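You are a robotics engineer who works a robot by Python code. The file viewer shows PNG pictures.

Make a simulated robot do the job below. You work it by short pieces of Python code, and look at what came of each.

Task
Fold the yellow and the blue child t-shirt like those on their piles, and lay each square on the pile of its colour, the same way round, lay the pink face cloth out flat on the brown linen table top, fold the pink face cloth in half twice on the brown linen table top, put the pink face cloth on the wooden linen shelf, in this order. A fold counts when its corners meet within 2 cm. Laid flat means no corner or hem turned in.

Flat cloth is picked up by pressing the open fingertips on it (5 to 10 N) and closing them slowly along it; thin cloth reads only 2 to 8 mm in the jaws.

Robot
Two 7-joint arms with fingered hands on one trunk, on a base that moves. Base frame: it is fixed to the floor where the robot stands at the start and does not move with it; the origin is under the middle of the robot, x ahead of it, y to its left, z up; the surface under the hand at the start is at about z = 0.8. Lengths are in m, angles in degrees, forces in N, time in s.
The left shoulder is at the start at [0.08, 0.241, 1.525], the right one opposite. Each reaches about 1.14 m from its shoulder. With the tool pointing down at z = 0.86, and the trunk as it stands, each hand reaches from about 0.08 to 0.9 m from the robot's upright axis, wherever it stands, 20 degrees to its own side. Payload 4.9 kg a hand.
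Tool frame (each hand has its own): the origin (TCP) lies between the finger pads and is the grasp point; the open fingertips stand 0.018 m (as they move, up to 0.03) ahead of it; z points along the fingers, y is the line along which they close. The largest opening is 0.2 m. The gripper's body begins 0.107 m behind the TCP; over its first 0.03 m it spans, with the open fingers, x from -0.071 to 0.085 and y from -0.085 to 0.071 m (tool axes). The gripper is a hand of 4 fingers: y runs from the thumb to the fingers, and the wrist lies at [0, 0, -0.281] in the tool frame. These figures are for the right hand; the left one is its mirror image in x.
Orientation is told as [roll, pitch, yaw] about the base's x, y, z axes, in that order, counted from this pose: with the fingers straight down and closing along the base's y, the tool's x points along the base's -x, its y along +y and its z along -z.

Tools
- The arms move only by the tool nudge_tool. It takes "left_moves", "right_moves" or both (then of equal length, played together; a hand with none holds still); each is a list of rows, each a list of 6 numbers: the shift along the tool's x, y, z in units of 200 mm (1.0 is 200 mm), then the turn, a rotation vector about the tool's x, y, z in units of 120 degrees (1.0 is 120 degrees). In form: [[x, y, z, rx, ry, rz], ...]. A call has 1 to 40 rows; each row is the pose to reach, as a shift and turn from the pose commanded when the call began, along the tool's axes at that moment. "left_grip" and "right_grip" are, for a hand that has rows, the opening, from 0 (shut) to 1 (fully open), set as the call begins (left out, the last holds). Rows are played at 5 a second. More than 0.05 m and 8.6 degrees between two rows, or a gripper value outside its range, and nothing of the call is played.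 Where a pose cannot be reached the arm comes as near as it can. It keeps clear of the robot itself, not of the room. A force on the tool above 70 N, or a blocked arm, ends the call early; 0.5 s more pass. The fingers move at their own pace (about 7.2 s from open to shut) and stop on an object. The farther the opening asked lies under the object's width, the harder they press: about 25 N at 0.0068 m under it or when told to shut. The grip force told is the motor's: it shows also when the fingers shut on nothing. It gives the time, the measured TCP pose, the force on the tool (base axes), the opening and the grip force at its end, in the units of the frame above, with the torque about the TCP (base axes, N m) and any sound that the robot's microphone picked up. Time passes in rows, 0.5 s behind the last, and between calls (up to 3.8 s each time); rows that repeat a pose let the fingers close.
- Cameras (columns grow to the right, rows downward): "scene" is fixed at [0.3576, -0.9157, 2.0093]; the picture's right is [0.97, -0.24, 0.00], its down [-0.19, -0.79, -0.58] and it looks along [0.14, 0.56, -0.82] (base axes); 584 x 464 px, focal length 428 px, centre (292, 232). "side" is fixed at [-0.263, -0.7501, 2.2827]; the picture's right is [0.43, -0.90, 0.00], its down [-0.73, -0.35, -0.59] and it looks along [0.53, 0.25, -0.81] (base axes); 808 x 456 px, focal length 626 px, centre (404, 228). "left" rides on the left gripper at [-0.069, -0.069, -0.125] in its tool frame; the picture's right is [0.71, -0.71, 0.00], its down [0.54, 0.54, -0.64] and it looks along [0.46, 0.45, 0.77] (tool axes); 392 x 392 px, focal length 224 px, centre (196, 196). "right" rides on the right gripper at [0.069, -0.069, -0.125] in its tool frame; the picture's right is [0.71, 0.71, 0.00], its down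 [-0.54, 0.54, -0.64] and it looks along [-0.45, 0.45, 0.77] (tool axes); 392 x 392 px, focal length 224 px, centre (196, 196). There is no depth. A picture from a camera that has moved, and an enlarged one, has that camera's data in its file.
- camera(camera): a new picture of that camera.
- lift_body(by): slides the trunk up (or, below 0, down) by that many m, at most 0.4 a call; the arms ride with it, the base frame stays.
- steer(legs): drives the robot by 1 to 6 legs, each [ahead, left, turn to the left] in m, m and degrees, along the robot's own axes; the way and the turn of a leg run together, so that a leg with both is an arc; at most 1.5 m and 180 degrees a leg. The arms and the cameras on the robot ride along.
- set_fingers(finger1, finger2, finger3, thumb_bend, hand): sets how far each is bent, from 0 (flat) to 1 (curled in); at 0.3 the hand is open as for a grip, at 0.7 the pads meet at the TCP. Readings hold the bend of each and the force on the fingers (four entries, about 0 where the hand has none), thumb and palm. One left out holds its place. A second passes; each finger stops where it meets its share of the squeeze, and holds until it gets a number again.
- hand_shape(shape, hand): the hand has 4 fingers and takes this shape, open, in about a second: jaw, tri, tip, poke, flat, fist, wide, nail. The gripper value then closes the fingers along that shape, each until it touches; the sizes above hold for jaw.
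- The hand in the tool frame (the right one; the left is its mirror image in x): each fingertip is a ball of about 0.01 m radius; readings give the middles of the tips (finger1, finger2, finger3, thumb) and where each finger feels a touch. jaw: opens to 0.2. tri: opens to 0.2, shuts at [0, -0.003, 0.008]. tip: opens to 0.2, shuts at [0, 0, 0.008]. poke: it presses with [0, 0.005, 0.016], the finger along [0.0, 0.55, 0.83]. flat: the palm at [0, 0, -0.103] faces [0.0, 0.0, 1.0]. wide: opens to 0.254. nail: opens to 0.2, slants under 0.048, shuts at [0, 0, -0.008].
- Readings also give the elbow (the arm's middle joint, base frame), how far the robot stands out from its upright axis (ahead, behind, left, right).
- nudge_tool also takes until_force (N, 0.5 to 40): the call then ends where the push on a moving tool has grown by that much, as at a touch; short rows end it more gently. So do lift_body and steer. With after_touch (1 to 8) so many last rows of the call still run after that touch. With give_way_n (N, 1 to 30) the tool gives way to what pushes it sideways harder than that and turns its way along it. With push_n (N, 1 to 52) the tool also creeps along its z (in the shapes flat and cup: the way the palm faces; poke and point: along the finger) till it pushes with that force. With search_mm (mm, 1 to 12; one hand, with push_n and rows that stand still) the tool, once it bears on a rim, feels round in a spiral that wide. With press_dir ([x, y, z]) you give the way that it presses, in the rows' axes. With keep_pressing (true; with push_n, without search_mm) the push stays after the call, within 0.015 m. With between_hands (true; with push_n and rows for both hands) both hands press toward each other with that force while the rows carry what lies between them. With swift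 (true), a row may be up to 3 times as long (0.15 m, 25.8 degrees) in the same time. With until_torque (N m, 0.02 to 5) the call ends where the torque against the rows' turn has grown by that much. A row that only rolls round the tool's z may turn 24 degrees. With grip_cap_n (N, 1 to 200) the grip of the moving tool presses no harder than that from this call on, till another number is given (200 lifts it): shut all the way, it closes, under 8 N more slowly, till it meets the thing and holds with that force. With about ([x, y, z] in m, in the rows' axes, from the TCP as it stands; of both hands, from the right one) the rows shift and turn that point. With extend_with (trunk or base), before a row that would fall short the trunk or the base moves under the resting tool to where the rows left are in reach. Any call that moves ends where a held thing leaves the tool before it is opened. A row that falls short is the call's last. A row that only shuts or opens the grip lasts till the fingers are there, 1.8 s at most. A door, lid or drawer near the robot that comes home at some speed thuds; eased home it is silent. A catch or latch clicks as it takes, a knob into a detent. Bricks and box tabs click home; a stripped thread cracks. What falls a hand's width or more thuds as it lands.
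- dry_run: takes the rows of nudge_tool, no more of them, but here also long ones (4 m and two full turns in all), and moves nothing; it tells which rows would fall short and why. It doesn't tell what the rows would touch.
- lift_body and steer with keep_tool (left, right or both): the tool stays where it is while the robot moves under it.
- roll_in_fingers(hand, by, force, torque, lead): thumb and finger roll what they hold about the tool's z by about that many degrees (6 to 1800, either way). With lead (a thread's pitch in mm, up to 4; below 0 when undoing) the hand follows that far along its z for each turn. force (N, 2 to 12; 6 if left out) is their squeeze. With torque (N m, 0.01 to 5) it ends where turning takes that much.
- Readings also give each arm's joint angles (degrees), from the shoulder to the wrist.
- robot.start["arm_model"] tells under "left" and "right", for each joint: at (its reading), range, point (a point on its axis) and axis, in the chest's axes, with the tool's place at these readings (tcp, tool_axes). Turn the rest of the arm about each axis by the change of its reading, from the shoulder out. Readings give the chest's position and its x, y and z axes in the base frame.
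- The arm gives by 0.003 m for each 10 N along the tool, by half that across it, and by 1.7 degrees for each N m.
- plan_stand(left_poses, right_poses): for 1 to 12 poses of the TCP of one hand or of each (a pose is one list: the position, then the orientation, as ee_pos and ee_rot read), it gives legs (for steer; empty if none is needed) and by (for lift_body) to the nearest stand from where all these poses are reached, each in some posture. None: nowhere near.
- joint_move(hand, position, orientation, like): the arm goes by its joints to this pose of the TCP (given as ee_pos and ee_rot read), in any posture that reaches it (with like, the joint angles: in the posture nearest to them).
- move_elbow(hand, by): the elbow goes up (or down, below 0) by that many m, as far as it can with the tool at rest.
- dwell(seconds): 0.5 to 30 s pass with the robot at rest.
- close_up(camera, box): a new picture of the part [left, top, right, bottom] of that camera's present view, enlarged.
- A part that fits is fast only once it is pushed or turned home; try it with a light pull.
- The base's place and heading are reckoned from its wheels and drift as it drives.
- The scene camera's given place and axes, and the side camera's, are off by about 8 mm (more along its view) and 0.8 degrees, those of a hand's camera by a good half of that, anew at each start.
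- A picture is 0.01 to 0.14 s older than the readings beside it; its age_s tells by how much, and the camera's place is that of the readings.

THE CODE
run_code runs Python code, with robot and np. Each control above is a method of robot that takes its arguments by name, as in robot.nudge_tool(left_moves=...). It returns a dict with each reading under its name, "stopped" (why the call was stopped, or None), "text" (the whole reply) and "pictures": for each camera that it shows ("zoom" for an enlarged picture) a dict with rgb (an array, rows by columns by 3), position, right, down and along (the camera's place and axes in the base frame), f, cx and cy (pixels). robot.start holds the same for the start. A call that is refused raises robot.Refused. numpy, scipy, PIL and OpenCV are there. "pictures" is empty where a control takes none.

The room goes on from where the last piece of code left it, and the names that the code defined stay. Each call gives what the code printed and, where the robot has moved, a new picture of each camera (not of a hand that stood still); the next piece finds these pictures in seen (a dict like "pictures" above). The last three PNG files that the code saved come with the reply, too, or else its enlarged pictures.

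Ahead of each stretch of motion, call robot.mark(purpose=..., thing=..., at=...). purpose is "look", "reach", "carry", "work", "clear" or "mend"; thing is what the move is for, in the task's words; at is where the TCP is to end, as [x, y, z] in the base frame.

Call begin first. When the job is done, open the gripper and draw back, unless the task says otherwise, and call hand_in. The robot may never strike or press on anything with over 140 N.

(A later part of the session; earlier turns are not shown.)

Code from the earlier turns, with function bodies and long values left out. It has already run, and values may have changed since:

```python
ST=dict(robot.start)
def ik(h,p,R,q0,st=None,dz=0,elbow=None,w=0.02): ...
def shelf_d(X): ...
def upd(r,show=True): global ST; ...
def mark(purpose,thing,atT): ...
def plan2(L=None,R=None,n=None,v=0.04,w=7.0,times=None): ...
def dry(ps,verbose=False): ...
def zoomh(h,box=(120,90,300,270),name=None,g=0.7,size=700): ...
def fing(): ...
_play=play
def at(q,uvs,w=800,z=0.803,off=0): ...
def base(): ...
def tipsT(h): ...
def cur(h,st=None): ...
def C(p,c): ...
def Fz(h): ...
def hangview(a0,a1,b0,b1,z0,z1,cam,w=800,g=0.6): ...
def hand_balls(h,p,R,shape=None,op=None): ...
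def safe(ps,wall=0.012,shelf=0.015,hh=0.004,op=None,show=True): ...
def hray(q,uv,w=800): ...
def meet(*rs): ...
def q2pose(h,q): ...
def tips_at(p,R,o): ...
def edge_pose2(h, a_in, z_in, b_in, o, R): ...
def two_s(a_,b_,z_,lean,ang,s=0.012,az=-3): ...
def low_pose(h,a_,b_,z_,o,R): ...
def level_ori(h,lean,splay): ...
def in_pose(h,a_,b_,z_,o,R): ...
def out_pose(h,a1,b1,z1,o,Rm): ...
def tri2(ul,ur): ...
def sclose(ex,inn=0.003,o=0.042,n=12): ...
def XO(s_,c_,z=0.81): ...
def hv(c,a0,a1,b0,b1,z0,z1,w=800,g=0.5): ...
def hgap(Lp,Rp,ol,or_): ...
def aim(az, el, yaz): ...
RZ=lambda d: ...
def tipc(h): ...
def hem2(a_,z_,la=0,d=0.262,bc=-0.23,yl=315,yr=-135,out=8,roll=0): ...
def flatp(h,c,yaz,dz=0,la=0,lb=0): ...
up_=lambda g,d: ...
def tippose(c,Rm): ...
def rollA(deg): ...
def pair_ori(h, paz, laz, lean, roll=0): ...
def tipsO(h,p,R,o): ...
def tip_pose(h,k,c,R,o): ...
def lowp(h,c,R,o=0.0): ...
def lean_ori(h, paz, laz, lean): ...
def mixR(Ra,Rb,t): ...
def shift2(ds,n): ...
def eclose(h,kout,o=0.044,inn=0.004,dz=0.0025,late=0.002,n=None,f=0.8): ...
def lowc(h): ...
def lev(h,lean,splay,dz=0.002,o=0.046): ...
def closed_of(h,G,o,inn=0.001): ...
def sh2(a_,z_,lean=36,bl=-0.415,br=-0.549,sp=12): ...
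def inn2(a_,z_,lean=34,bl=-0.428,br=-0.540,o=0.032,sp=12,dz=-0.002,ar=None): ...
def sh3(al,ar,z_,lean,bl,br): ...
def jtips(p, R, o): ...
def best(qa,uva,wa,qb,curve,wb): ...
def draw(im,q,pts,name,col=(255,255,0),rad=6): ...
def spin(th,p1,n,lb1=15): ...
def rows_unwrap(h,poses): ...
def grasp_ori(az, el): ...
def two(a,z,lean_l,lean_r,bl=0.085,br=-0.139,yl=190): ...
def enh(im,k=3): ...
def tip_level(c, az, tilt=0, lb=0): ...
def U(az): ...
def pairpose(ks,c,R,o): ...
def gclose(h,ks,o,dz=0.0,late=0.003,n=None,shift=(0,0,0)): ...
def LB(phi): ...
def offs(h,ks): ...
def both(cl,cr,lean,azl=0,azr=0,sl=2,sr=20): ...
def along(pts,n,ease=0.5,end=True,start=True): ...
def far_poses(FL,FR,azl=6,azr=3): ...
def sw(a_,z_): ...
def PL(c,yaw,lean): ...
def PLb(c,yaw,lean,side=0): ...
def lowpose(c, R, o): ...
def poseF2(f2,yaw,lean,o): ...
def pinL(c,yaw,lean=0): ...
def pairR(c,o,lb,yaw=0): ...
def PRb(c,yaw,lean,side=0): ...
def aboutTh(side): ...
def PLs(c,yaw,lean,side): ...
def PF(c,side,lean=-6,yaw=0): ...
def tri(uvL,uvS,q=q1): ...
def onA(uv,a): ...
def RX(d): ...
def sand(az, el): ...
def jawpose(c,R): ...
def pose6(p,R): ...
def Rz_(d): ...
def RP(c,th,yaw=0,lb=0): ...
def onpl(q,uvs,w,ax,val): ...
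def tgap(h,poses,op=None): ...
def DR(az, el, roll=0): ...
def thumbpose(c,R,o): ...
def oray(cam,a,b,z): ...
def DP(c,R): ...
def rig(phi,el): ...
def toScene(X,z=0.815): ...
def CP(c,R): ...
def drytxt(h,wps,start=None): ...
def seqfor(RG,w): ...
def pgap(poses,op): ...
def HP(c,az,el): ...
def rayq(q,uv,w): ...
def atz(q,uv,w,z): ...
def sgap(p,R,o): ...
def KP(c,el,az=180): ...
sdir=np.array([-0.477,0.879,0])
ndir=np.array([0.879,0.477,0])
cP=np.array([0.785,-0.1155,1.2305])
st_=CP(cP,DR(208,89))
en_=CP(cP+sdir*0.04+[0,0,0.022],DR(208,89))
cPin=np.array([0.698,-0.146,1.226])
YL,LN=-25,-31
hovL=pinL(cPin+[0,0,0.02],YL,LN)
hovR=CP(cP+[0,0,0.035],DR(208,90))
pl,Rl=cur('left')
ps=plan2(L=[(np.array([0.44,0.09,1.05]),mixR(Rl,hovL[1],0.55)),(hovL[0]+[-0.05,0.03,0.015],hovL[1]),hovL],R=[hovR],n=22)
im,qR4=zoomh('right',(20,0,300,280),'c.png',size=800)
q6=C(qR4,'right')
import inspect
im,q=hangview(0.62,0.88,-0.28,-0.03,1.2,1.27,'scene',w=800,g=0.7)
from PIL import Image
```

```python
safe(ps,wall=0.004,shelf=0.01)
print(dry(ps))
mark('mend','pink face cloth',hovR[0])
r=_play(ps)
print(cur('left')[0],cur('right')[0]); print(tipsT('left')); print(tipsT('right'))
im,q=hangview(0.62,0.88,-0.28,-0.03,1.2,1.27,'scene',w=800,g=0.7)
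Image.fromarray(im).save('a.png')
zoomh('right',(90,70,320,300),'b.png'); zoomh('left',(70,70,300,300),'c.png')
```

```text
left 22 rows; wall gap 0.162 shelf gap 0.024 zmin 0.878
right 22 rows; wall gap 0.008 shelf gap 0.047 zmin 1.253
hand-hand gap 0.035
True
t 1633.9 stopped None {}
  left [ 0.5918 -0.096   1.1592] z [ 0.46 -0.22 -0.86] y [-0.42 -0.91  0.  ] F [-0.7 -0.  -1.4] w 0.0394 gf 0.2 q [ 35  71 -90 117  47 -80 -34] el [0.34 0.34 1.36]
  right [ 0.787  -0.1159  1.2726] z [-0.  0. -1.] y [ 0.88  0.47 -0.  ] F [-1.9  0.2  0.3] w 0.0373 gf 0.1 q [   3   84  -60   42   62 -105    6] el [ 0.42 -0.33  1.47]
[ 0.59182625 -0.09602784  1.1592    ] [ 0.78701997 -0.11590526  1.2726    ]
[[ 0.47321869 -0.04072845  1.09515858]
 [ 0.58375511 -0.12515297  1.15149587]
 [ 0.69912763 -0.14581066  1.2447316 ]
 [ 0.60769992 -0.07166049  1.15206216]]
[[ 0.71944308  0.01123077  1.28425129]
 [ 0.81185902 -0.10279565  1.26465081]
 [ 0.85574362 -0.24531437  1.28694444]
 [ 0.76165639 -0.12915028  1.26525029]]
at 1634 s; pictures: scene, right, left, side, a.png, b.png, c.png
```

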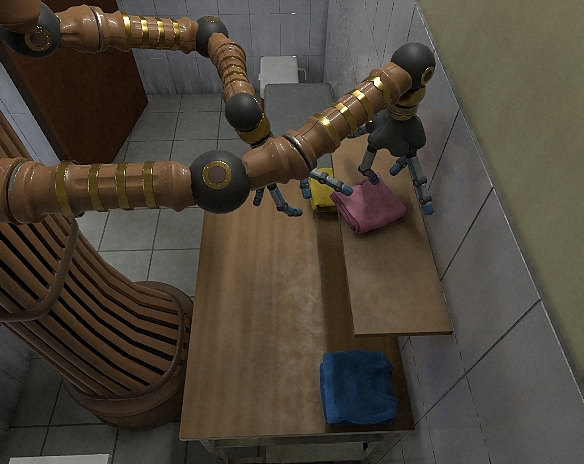

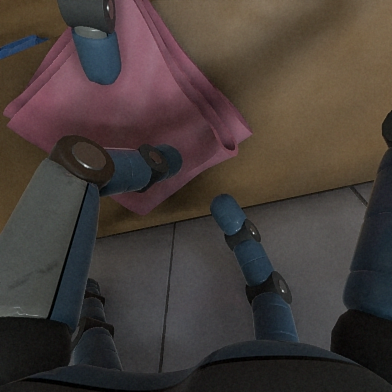

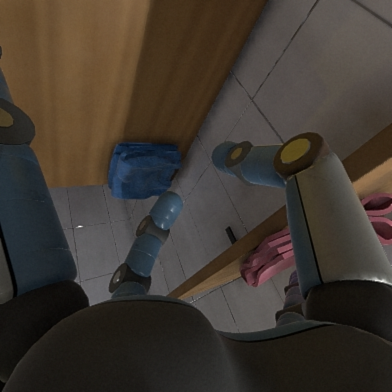

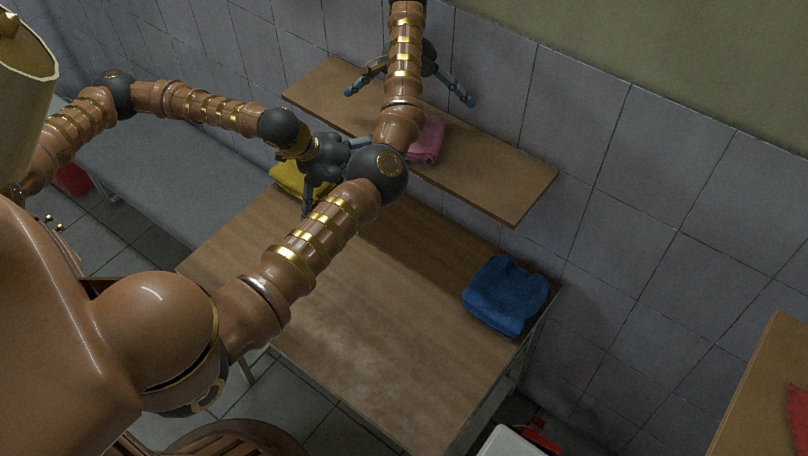

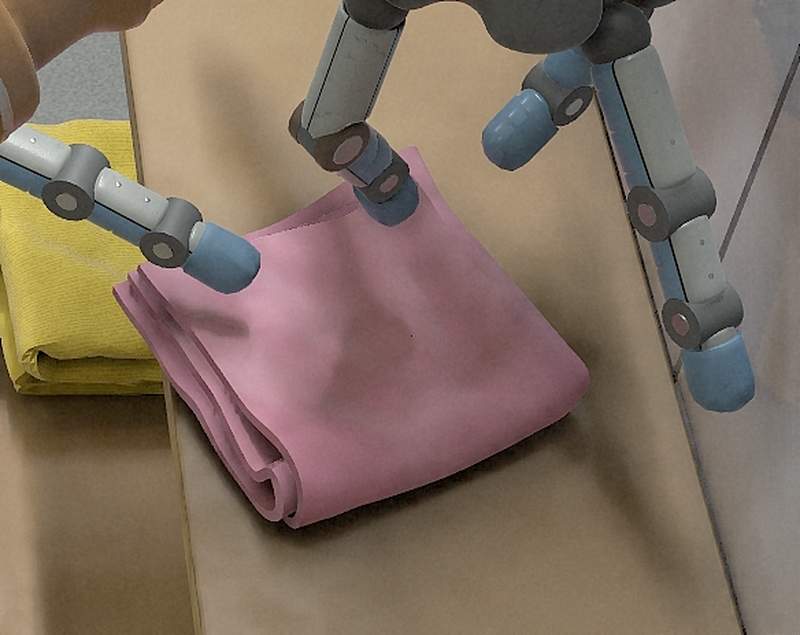

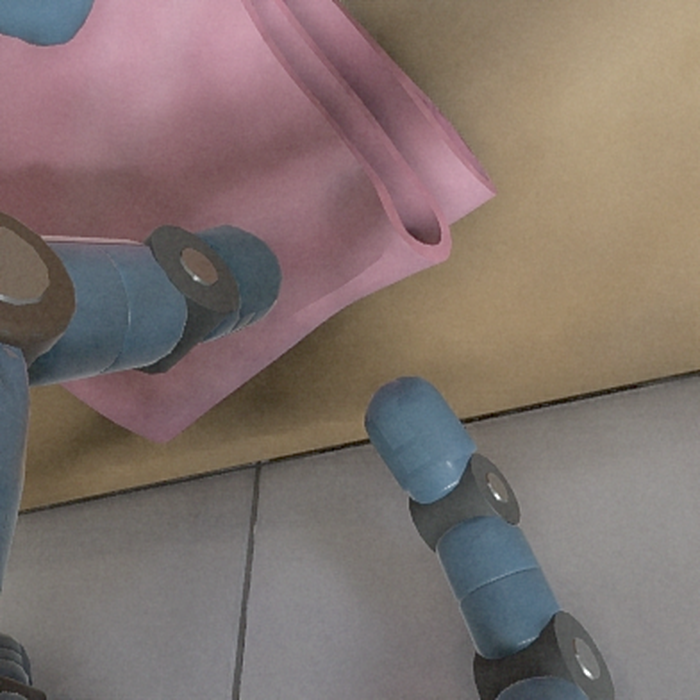

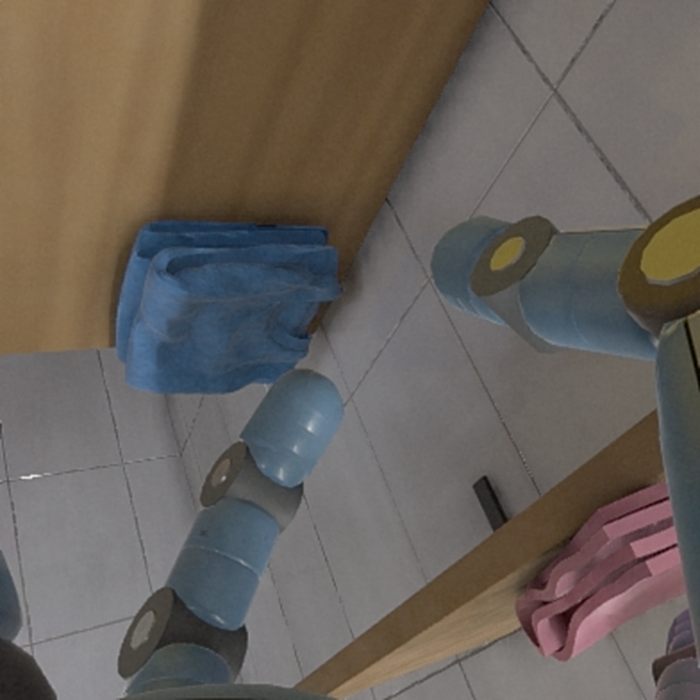

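```python
pL,RL=cur('left')
mark('mend','pink face cloth',pL+[0,0,-0.02])
rows=[(pL+np.array([0,0,-d]),RL) for d in np.arange(0.003,0.0251,0.002)]
F0=np.array(Fz('left')); print(F0)
r=_play({'left':rows},until_force=5)
print(tipsT('left')); print(fing())
```

```text
-1.4
t 1637.5 stopped None {}
  left [ 0.5919 -0.0962  1.1347] z [ 0.47 -0.22 -0.85] y [-0.42 -0.91  0.  ] F [0.1 0.2 1.3] w 0.0394 gf 0.0 q [ 35  70 -92 116  45 -78 -34] el [0.34 0.35 1.34]
  right [ 0.7863 -0.1159  1.2733] z [-0. -0. -1.] y [ 0.88  0.47 -0.  ] F [-1.  -0.2 -0.2] w 0.0373 gf 0.1 q [   3   84  -60   42   62 -105    6] el [ 0.42 -0.33  1.47]
[[ 0.47367544 -0.04136775  1.06951902]
 [ 0.58390806 -0.12539083  1.12703929]
 [ 0.6977156  -0.14631629  1.22275172]
 [ 0.60775501 -0.07185458  1.12759855]]
  left ff [0.0, 0.0, 0.0, 0.0, 0.1, 0.0] tips [[-145, 0, -12], [0, 30, 9], [146, 1, -14], [0, -29, 8]]
  right ff [0.0, 0.0, 0.0, 0.0, 0.0, 0.1] tips [[144, 0, -11], [0, 28, 8], [-146, 0, -15], [0, -29, 7]]
None
at 1638 s; pictures: scene, left, side
```

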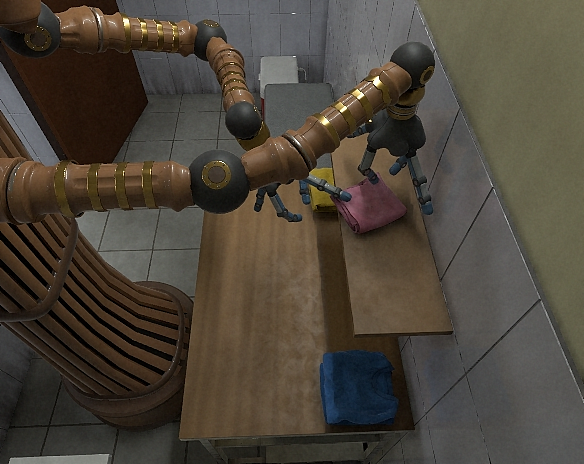

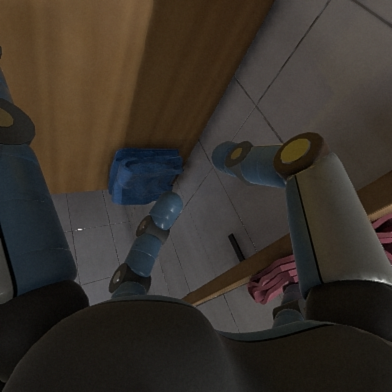

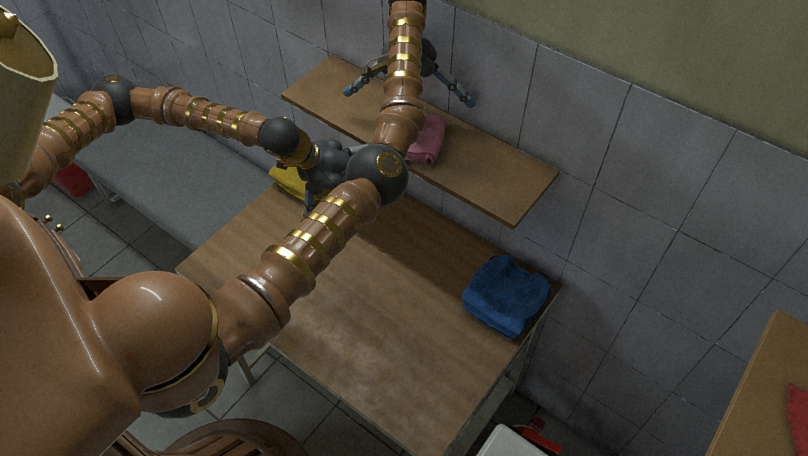

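```python
pL,RL=cur('left'); print(pL)
gR=CP(cP,DR(208,90))
ps=plan2(L=[(pL+np.array([0,0,-0.003]),RL)],R=[gR],n=7)
mark('mend','pink face cloth',gR[0])
safe(ps,wall=0.004,shelf=-0.002)
r=_play(ps)
print(tipsT('left')); print(tipsT('right')); fing()
im,q=hangview(0.62,0.88,-0.28,-0.03,1.2,1.27,'scene',w=800,g=0.7)
Image.fromarray(im).save('a.png')
zoomh('right',(90,70,320,300),'b.png');
```

```text
[ 0.59186749 -0.09622354  1.1347    ]
left 7 rows; wall gap 0.161 shelf gap -0.003 zmin 1.051
Traceback (most recent call last):
  File "code725", line 5, in <module>
    safe(ps,wall=0.004,shelf=-0.002)
    ~~~~^^^^^^^^^^^^^^^^^^^^^^^^^^^^
  File "code131", line 19, in safe
    assert w>wall and s>shelf
           ^^^^^^^^^^^^^^^^^^
AssertionError
at 1638 s; pictures: none, as the robot has not moved
```

```python
P,rr=hand_balls('left',*ps['left'][-1]); d=shelf_d(P)-rr
for i in np.argsort(d)[:6]: print(P[i].round(4),rr[i],d[i].round(4))
P,rr=hand_balls('right',*ps['right'][-1]); d=shelf_d(P)-rr
for i in np.argsort(d)[:4]: print(P[i].round(4),rr[i],d[i].round(4))
print((0.873-P[:,0]-rr).min())
im,q=hangview(0.62,0.80,-0.22,-0.06,1.2,1.25,'scene',w=800,g=0.7)
Image.fromarray(im).save('a.png')
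```

```text
[ 0.7023 -0.1472  1.2127] 0.01 -0.0033
[ 0.6871 -0.1402  1.2259] 0.013 0.0069
[ 0.6693 -0.1319  1.2362] 0.014 0.0172
[ 0.6237 -0.1108  1.2524] 0.013 0.0577
[ 0.6021 -0.0184  1.17  ] 0.014 0.0615
[ 0.609  -0.0443  1.1419] 0.013 0.0649
[ 0.8103 -0.102   1.2305] 0.01 0.0145
[ 0.7597 -0.129   1.2305] 0.01 0.0145
[ 0.8535 -0.2444  1.2445] 0.01 0.0285
[0.7165 0.0134 1.2445] 0.01 0.0285
0.0083153211982422
at 1638 s; pictures: a.png
```

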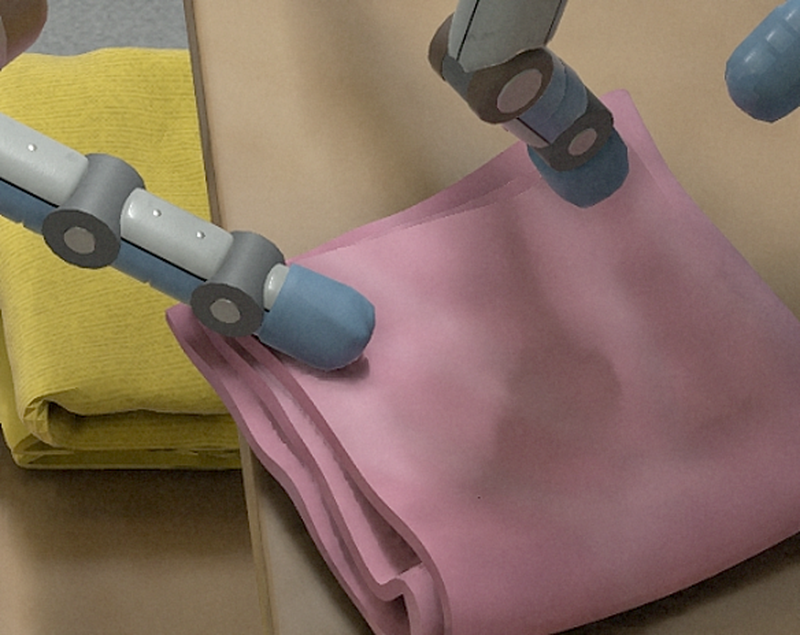

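```python
mark('mend','pink face cloth',gR[0])
safe(ps,wall=0.004,shelf=-0.005)
r=_play(ps)
print(tipsT('left')); print(tipsT('right')); fing()
im,q=hangview(0.62,0.88,-0.28,-0.03,1.2,1.27,'scene',w=800,g=0.7)
Image.fromarray(im).save('a.png')
zoomh('right',(90,70,320,300),'b.png');
```

```text
left 7 rows; wall gap 0.161 shelf gap -0.003 zmin 1.051
right 7 rows; wall gap 0.007 shelf gap 0.014 zmin 1.220
hand-hand gap 0.029
t 1639.3 stopped None {}
  left [ 0.5915 -0.0962  1.1321] z [ 0.48 -0.22 -0.85] y [-0.42 -0.91  0.  ] F [-0.1  0.3  4.5] w 0.0394 gf 0.0 q [ 36  70 -93 116  44 -78 -34] el [0.34 0.35 1.34]
  right [ 0.785  -0.1156  1.2387] z [-0. -0. -1.] y [ 0.88  0.47 -0.  ] F [-1.3  0.9  1.5] w 0.0373 gf 0.1 q [   3   81  -60   43   61 -103    6] el [ 0.42 -0.33  1.45]
[[ 0.47377496 -0.04133911  1.06601094]
 [ 0.58349354 -0.12538399  1.12447444]
 [ 0.69766034 -0.1455911   1.22030494]
 [ 0.60743037 -0.07188781  1.12502805]]
[[ 0.71743012  0.0115417   1.25009998]
 [ 0.80986202 -0.10251473  1.23075097]
 [ 0.85372825 -0.2449989   1.25330015]
 [ 0.7596589  -0.12886843  1.23134993]]
  left ff [0.0, 0.1, 0.1, 0.1, 0.1, 0.0] tips [[-145, 0, -12], [0, 30, 9], [146, 0, -14], [0, -29, 8]]
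  right ff [0.0, 0.0, 0.1, 0.1, 0.0, 0.0] tips [[144, 0, -11], [0, 28, 8], [-146, 0, -15], [0, -29, 7]]
at 1639 s; pictures: scene, right, side, a.png, b.png
```

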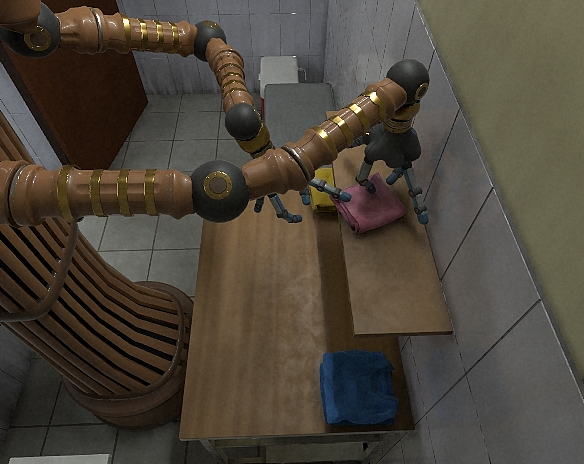

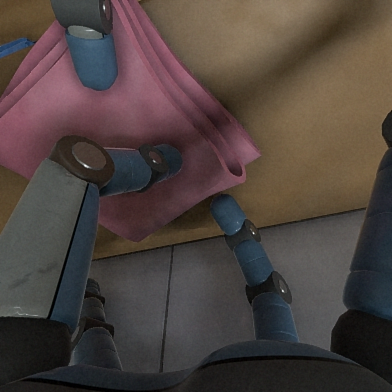

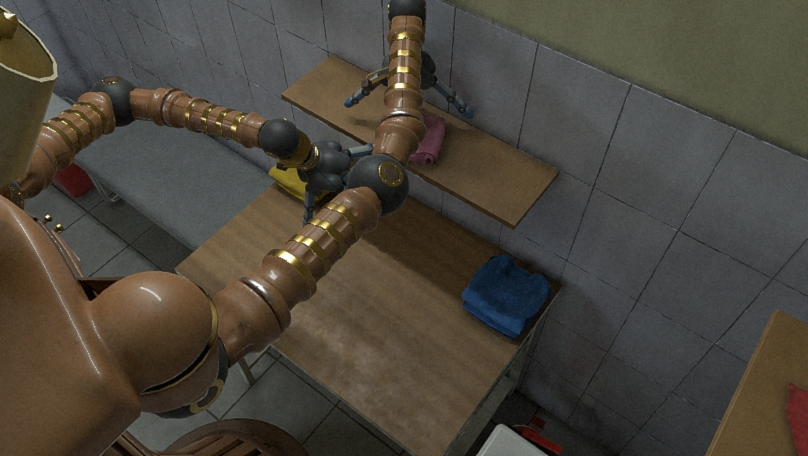

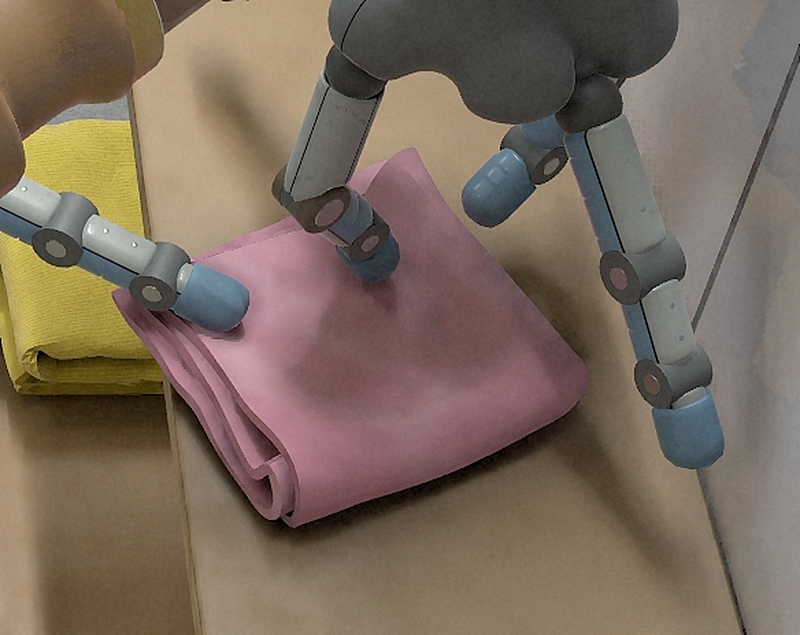

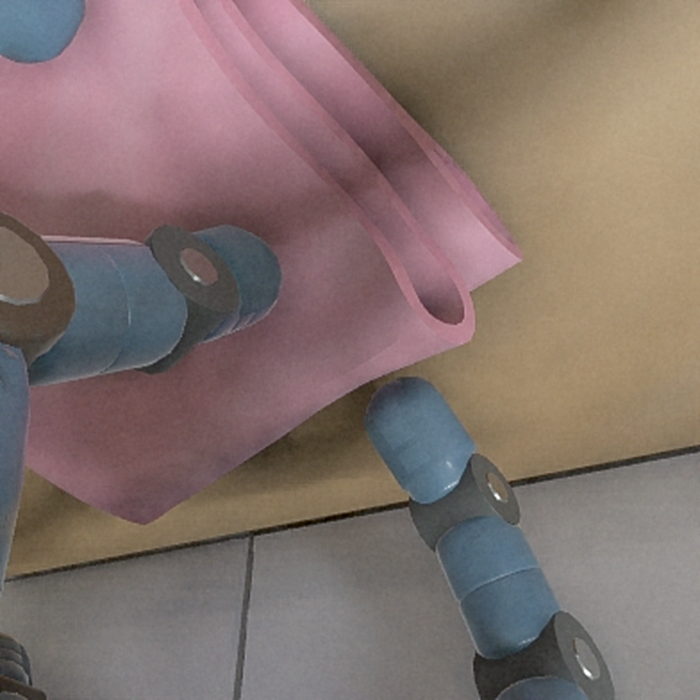

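```python
pR,RR=cur('right')
rows=[(pR+np.array([0,0,0.0055*s]),RR) for s in [0,0.05,0.15,0.3,0.5,0.7,0.85,1,1,1]]
mark('mend','pink face cloth',rows[-1][0])
r=_play({'right':rows},rg_=0.0,grip_cap_n=8)
print(tipsT('right')); fing()
im,q=hangview(0.62,0.88,-0.28,-0.03,1.2,1.27,'scene',w=800,g=0.7)
Image.fromarray(im).save('a.png')
zoomh('right',(90,70,320,300),'b.png');
```

```text
t 1643.9 stopped None {}
  left [ 0.592  -0.0963  1.1324] z [ 0.48 -0.22 -0.85] y [-0.42 -0.91  0.  ] F [1.1 0.8 4.6] w 0.0394 gf 0.0 q [ 36  70 -93 116  44 -78 -34] el [0.34 0.35 1.34]
  right [ 0.7843 -0.1155  1.2439] z [ 0.  0. -1.] y [0.88 0.47 0.  ] F [-0.2  0.1  0.2] w 0.0 gf 8.0 q [   3   81  -60   44   61 -103    6] el [ 0.42 -0.33  1.45]
[[ 0.72988244 -0.01232341  1.2379    ]
 [ 0.79310472 -0.11099171  1.2318    ]
 [ 0.83820633 -0.21669003  1.2384    ]
 [ 0.77432808 -0.12040913  1.2341    ]]
  left ff [0.0, 0.1, 0.0, 0.0, 0.0, 0.0] tips [[-145, 0, -12], [0, 30, 9], [147, 0, -13], [0, -29, 8]]
  right ff [0.0, 0.0, 0.0, 0.1, 0.0, 0.0] tips [[117, 0, 6], [0, 10, 12], [-115, 0, 6], [0, -11, 10]]
at 1644 s; pictures: scene, right, side, a.png, b.png
```

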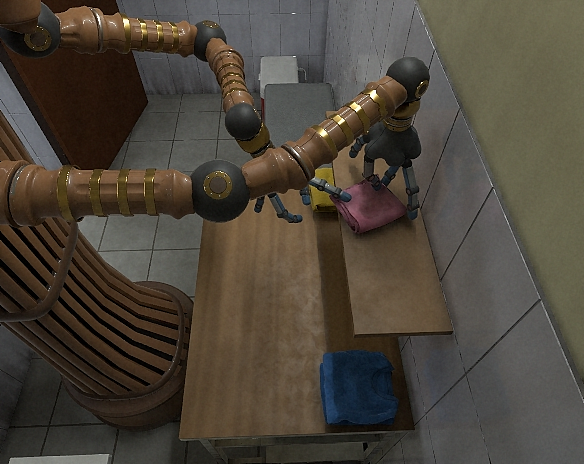

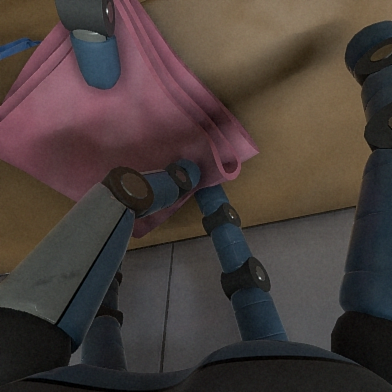

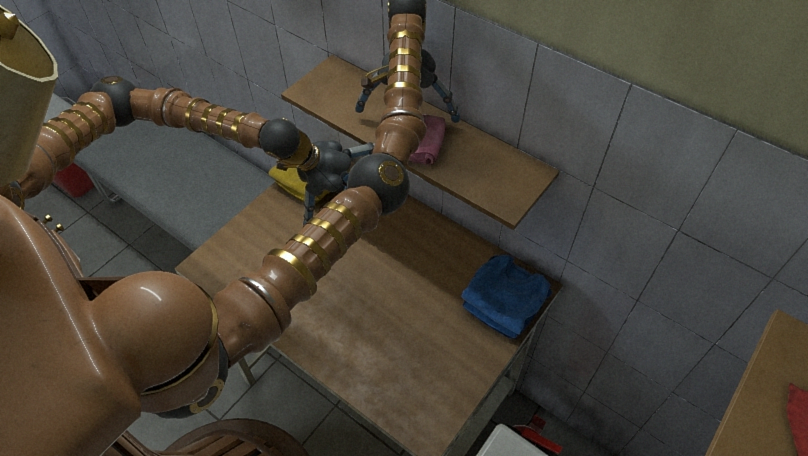

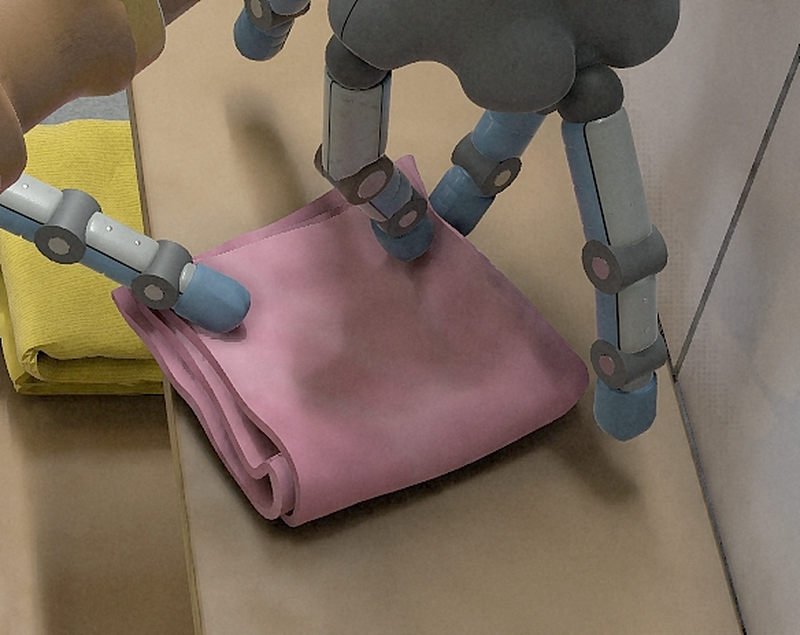

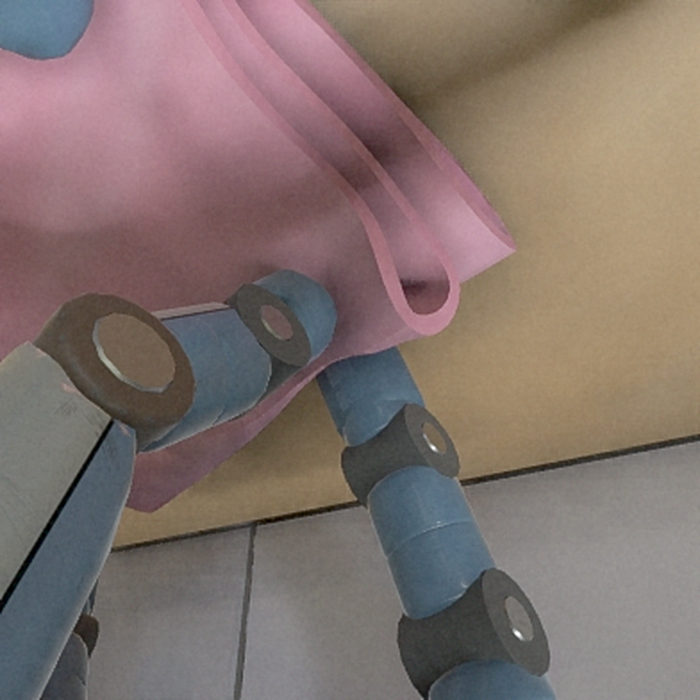

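```python
pR,RR=cur('right'); pR0=pR.copy()
s3=np.array([sdir[0],sdir[1],0.0])
w1=pR+np.array([0,0,0.013])+s3*0.006; w2=pR+np.array([0,0,0.017])+s3*0.022
ps=plan2(R=[(w1,RR),(w2,RR)],n=7)
safe(ps,wall=0.004,shelf=0.003)
mark('mend','pink face cloth',w2)
r=_play(ps)
print(tipsT('right')); fing()
im,q=hangview(0.62,0.88,-0.28,-0.03,1.2,1.27,'scene',w=800,g=0.7)
Image.fromarray(im).save('a.png')
zoomh('right',(90,70,320,300),'b.png');
```

```text
right 7 rows; wall gap 0.010 shelf gap 0.024 zmin 1.230
hand-hand gap 0.043
t 1645.9 stopped None {}
  left [ 0.5921 -0.0965  1.1324] z [ 0.48 -0.22 -0.85] y [-0.42 -0.91  0.  ] F [1.2 0.5 4.1] w 0.0394 gf 0.1 q [ 36  70 -93 116  44 -78 -34] el [0.34 0.35 1.34]
  right [ 0.7736 -0.0962  1.2601] z [-0. -0. -1.] y [ 0.88  0.47 -0.  ] F [-0.7 -3.  -0.3] w 0.0 gf 8.3 q [   3   82  -61   46   63 -104    9] el [ 0.42 -0.33  1.46]
[[ 0.71916197  0.00697789  1.25409931]
 [ 0.78237484 -0.09169541  1.24798274]
 [ 0.82748663 -0.19738832  1.25459983]
 [ 0.76360178 -0.10111094  1.25031939]]
  left ff [0.0, 0.1, 0.0, 0.0, 0.0, 0.0] tips [[-145, 0, -12], [0, 30, 9], [146, -1, -13], [0, -29, 8]]
  right ff [0.1, 0.0, 0.0, 0.0, 0.0, 0.0] tips [[117, 0, 6], [0, 10, 12], [-115, 0, 6], [0, -11, 10]]
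at 1646 s; pictures: scene, right, side, a.png, b.png
```

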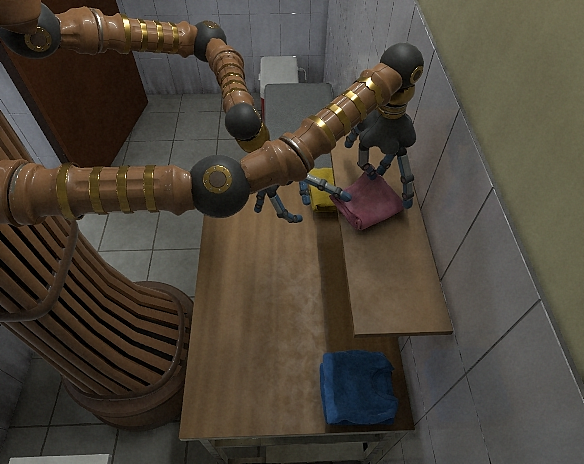

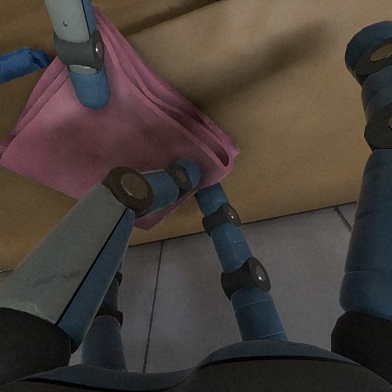

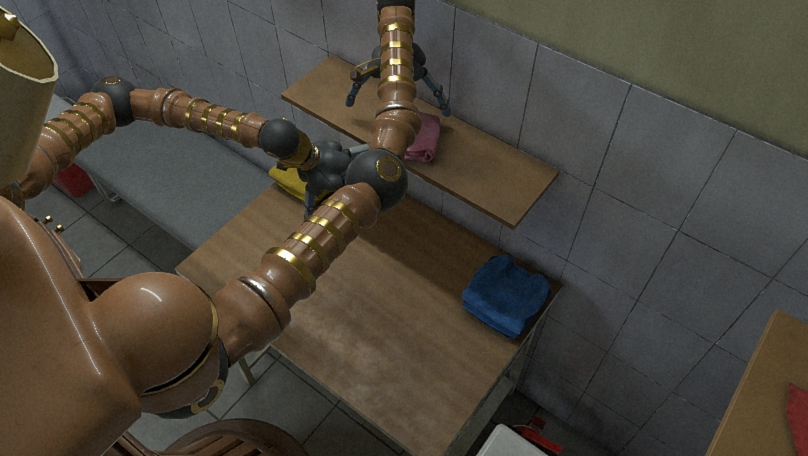

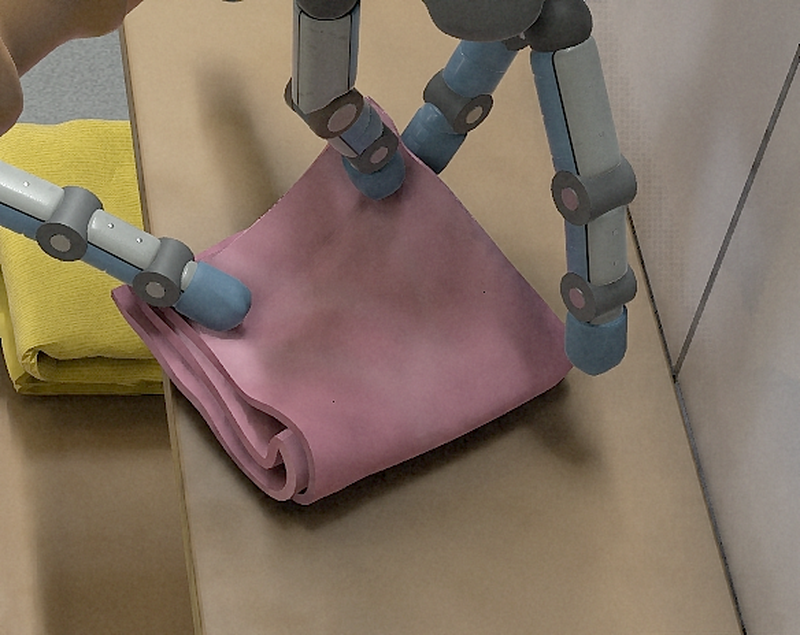

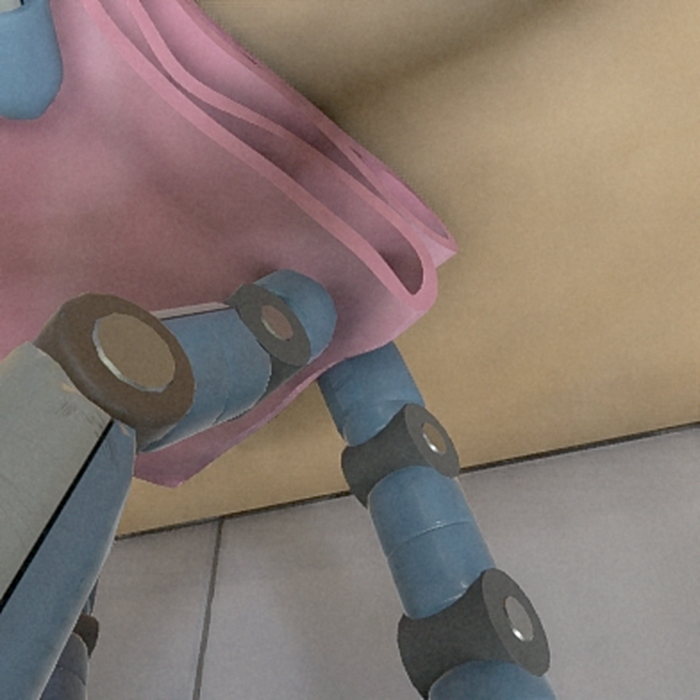

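```python
im,qr=zoomh('right',(190,110,280,200),'b.png',size=700); qr=C(qr,'right')
im2,qs=hangview(0.72,0.88,-0.22,-0.03,1.2,1.27,'scene',w=800,g=0.7); Image.fromarray(im2).save('a.png')
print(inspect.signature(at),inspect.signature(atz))
im3,ql=zoomh('left',(230,220,392,380),'c.png',size=700)
```

```text
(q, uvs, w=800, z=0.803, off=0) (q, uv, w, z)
at 1646 s; pictures: b.png, a.png, c.png
```

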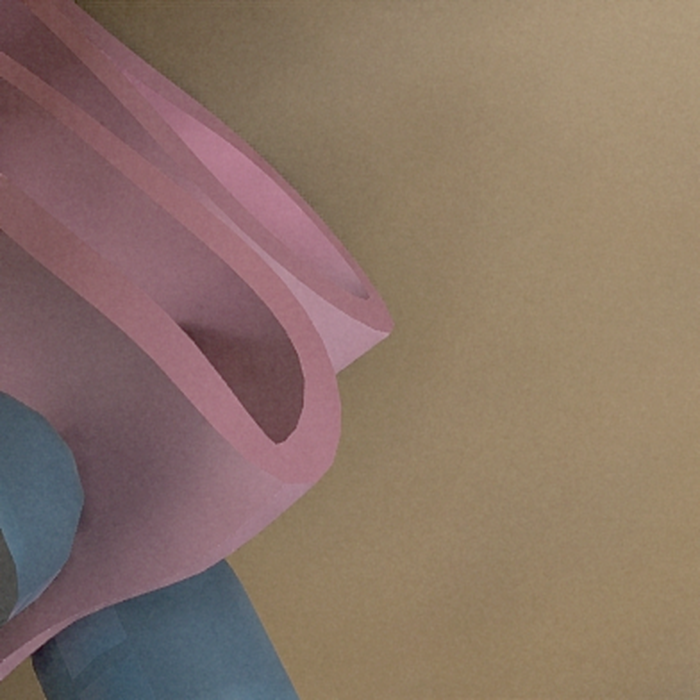

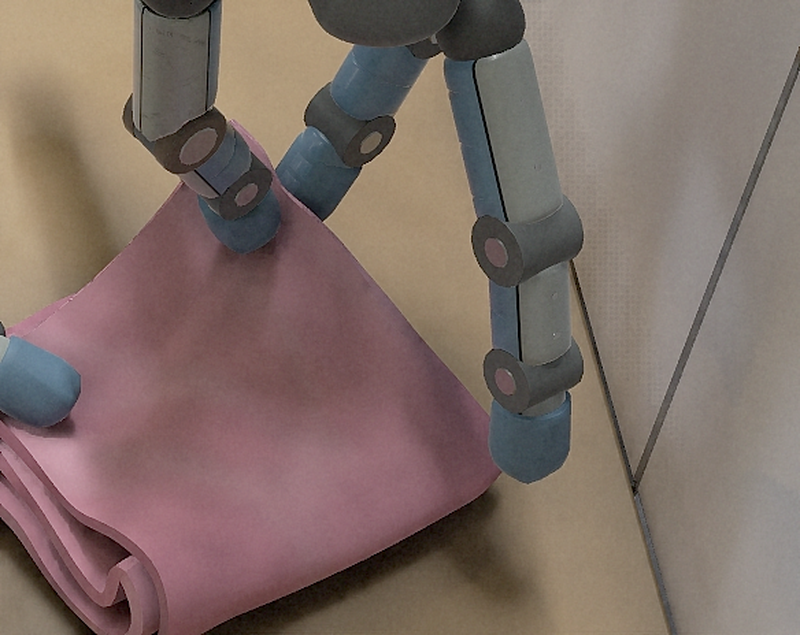

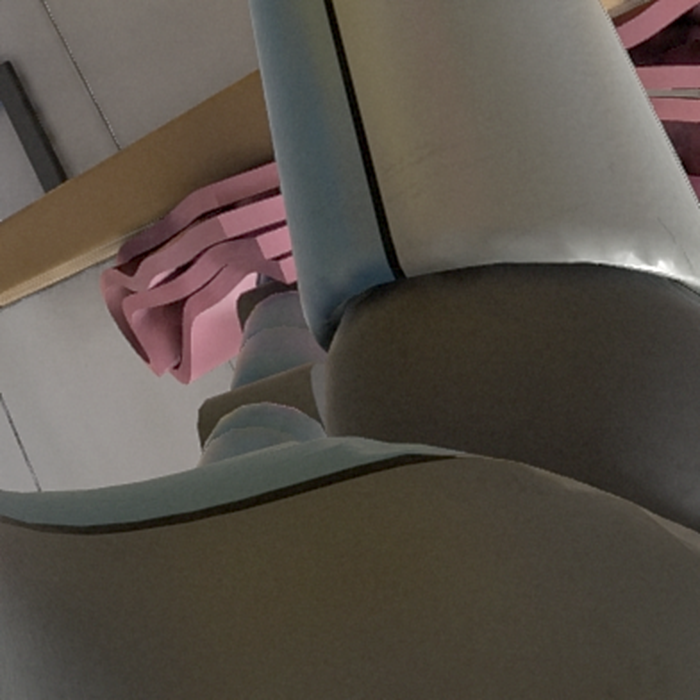

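```python
for z in (1.215,1.222,1.23): print('lower',z,atz(qr,(390,330),700,z))
print('upper',meet(hray(qr,(305,480),700),rayq(qs,(232,122),800)))
for z in (1.25,1.26,1.27): print('upper',z,atz(qr,(305,480),700,z))
print('closed',atz(qs,(500,475),800,1.222))
```

```text
lower 1.215 [ 0.7767 -0.0598  1.215 ]
lower 1.222 [ 0.7726 -0.0601  1.222 ]
lower 1.23 [ 0.7679 -0.0605  1.23  ]
upper (array([ 0.7594, -0.0712,  1.2629]), [0.0007, 0.0007])
upper 1.25 [ 0.7689 -0.0714  1.25  ]
upper 1.26 [ 0.7621 -0.0711  1.26  ]
upper 1.27 [ 0.7553 -0.0709  1.27  ]
closed [ 0.8288 -0.1788  1.222 ]
at 1646 s; pictures: none, as the robot has not moved
```

```python
pR,RR=cur('right')
n3=np.array([ndir[0],ndir[1],0.0])
w1=pR+s3*0.012+n3*0.002+[0,0,-0.002]; w2=pR+s3*0.014+n3*0.005+[0,0,-0.017]
ps=plan2(R=[(w1,RR),(w2,RR)],n=7)
safe(ps,wall=0.004,shelf=0.003)
mark('mend','pink face cloth',w2)
r=_play(ps)
print(tipsT('right')); fing()
im,qs=hangview(0.62,0.88,-0.28,-0.03,1.2,1.27,'scene',w=800,g=0.7)
Image.fromarray(im).save('a.png')
im,qr=zoomh('right',(90,70,320,300),'b.png'); qr=C(qr,'right')
```

```text
right 7 rows; wall gap 0.022 shelf gap 0.019 zmin 1.225
hand-hand gap 0.042
t 1648.0 stopped None {}
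  left [ 0.5928 -0.0956  1.1322] z [ 0.48 -0.22 -0.85] y [-0.41 -0.91  0.01] F [1.7 2.4 3.9] w 0.0394 gf 0.0 q [ 36  70 -93 116  44 -78 -33] el [0.34 0.35 1.34]
  right [ 0.7712 -0.0812  1.243 ] z [-0. -0. -1.] y [ 0.88  0.47 -0.  ] F [-2.7 -3.1  0.4] w 0.0 gf 7.4 q [   1   81  -61   45   62 -103   10] el [ 0.42 -0.32  1.45]
[[ 0.71664194  0.02181831  1.23699864]
 [ 0.7800175  -0.07674955  1.23086552]
 [ 0.82532389 -0.18235812  1.23749968]
 [ 0.76126452 -0.0861959   1.23323881]]
  left ff [0.0, 0.1, 0.1, 0.0, 0.0, 0.0] tips [[-145, 0, -12], [0, 30, 9], [146, 0, -14], [0, -29, 8]]
  right ff [0.0, 0.0, 0.0, 0.1, 0.0, 0.1] tips [[117, 0, 6], [0, 10, 12], [-115, 0, 6], [0, -11, 10]]
at 1648 s; pictures: scene, right, side, a.png, b.png
```

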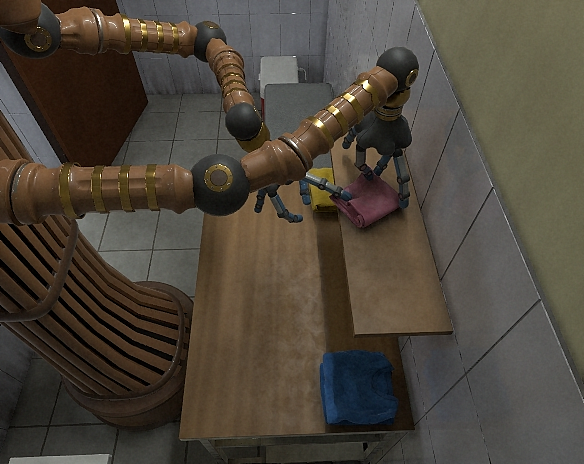

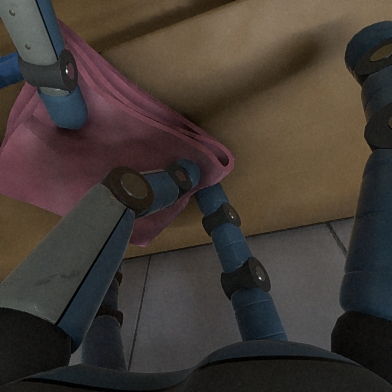

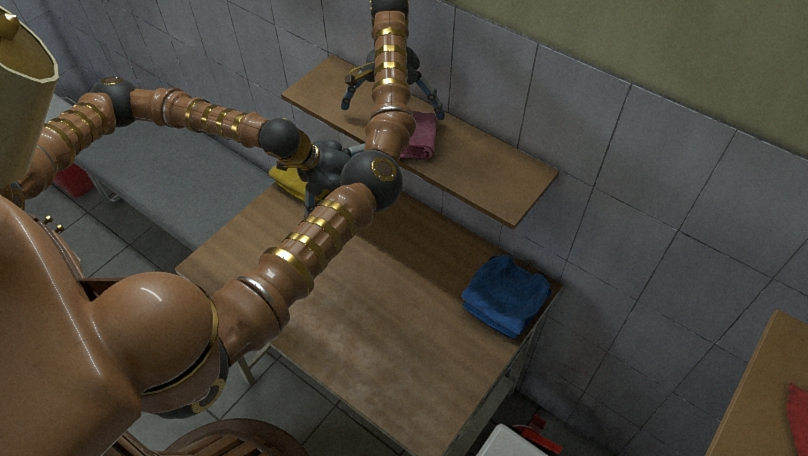

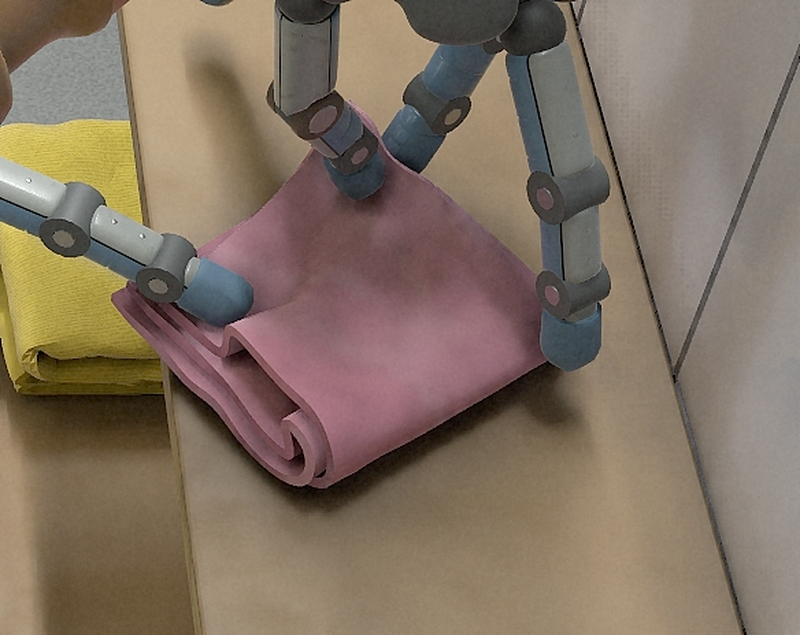

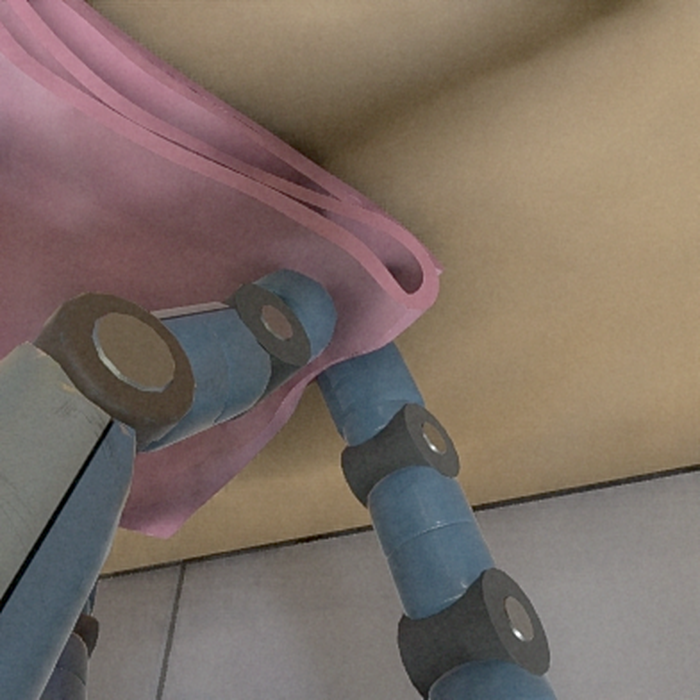

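```python
print('lower',atz(qr,(441,271),700,1.222),'upper',atz(qr,(420,308),700,1.245),'closed',atz(qr,(167,537),700,1.222))
pR,RR=cur('right')
rows=[(pR+n3*dn+[0,0,dz],RR) for dn,dz in [(0,0),(0.0005,0.0003),(0.0015,0.001),(0.002,0.003),(0.002,0.007),(0.001,0.013),(0,0.022),(-0.001,0.031),(-0.002,0.037)]]
ps={'right':rows}; safe(ps,wall=0.004,shelf=0.003,op=0.034)
mark('clear','pink face cloth',rows[-1][0])
r=_play(ps,rg_=0.034/0.2)
im,qs=hangview(0.62,0.88,-0.28,-0.03,1.2,1.27,'scene',w=800,g=0.7)
Image.fromarray(im).save('a.png')
im,qr=zoomh('right',(90,70,320,300),'b.png'); qr=C(qr,'right')
```

```text
lower [ 0.7645 -0.051   1.222 ] upper [ 0.7578 -0.0572  1.245 ] closed [ 0.8377 -0.1571  1.222 ]
right 9 rows; wall gap 0.021 shelf gap 0.019 zmin 1.225
hand-hand gap 0.031
t 1651.0 stopped None {}
  left [ 0.5923 -0.0958  1.132 ] z [ 0.47 -0.22 -0.85] y [-0.42 -0.91  0.  ] F [0.5 1.5 3.8] w 0.0394 gf 0.1 q [ 36  70 -93 116  44 -78 -34] el [0.34 0.35 1.34]
  right [ 0.7694 -0.0817  1.2802] z [-0. -0. -1.] y [ 0.88  0.47 -0.  ] F [-3.   0.9 -0.8] w 0.034 gf 0.1 q [   1   84  -59   45   63 -106   10] el [ 0.42 -0.32  1.47]
at 1651 s; pictures: scene, right, side, a.png, b.png
```

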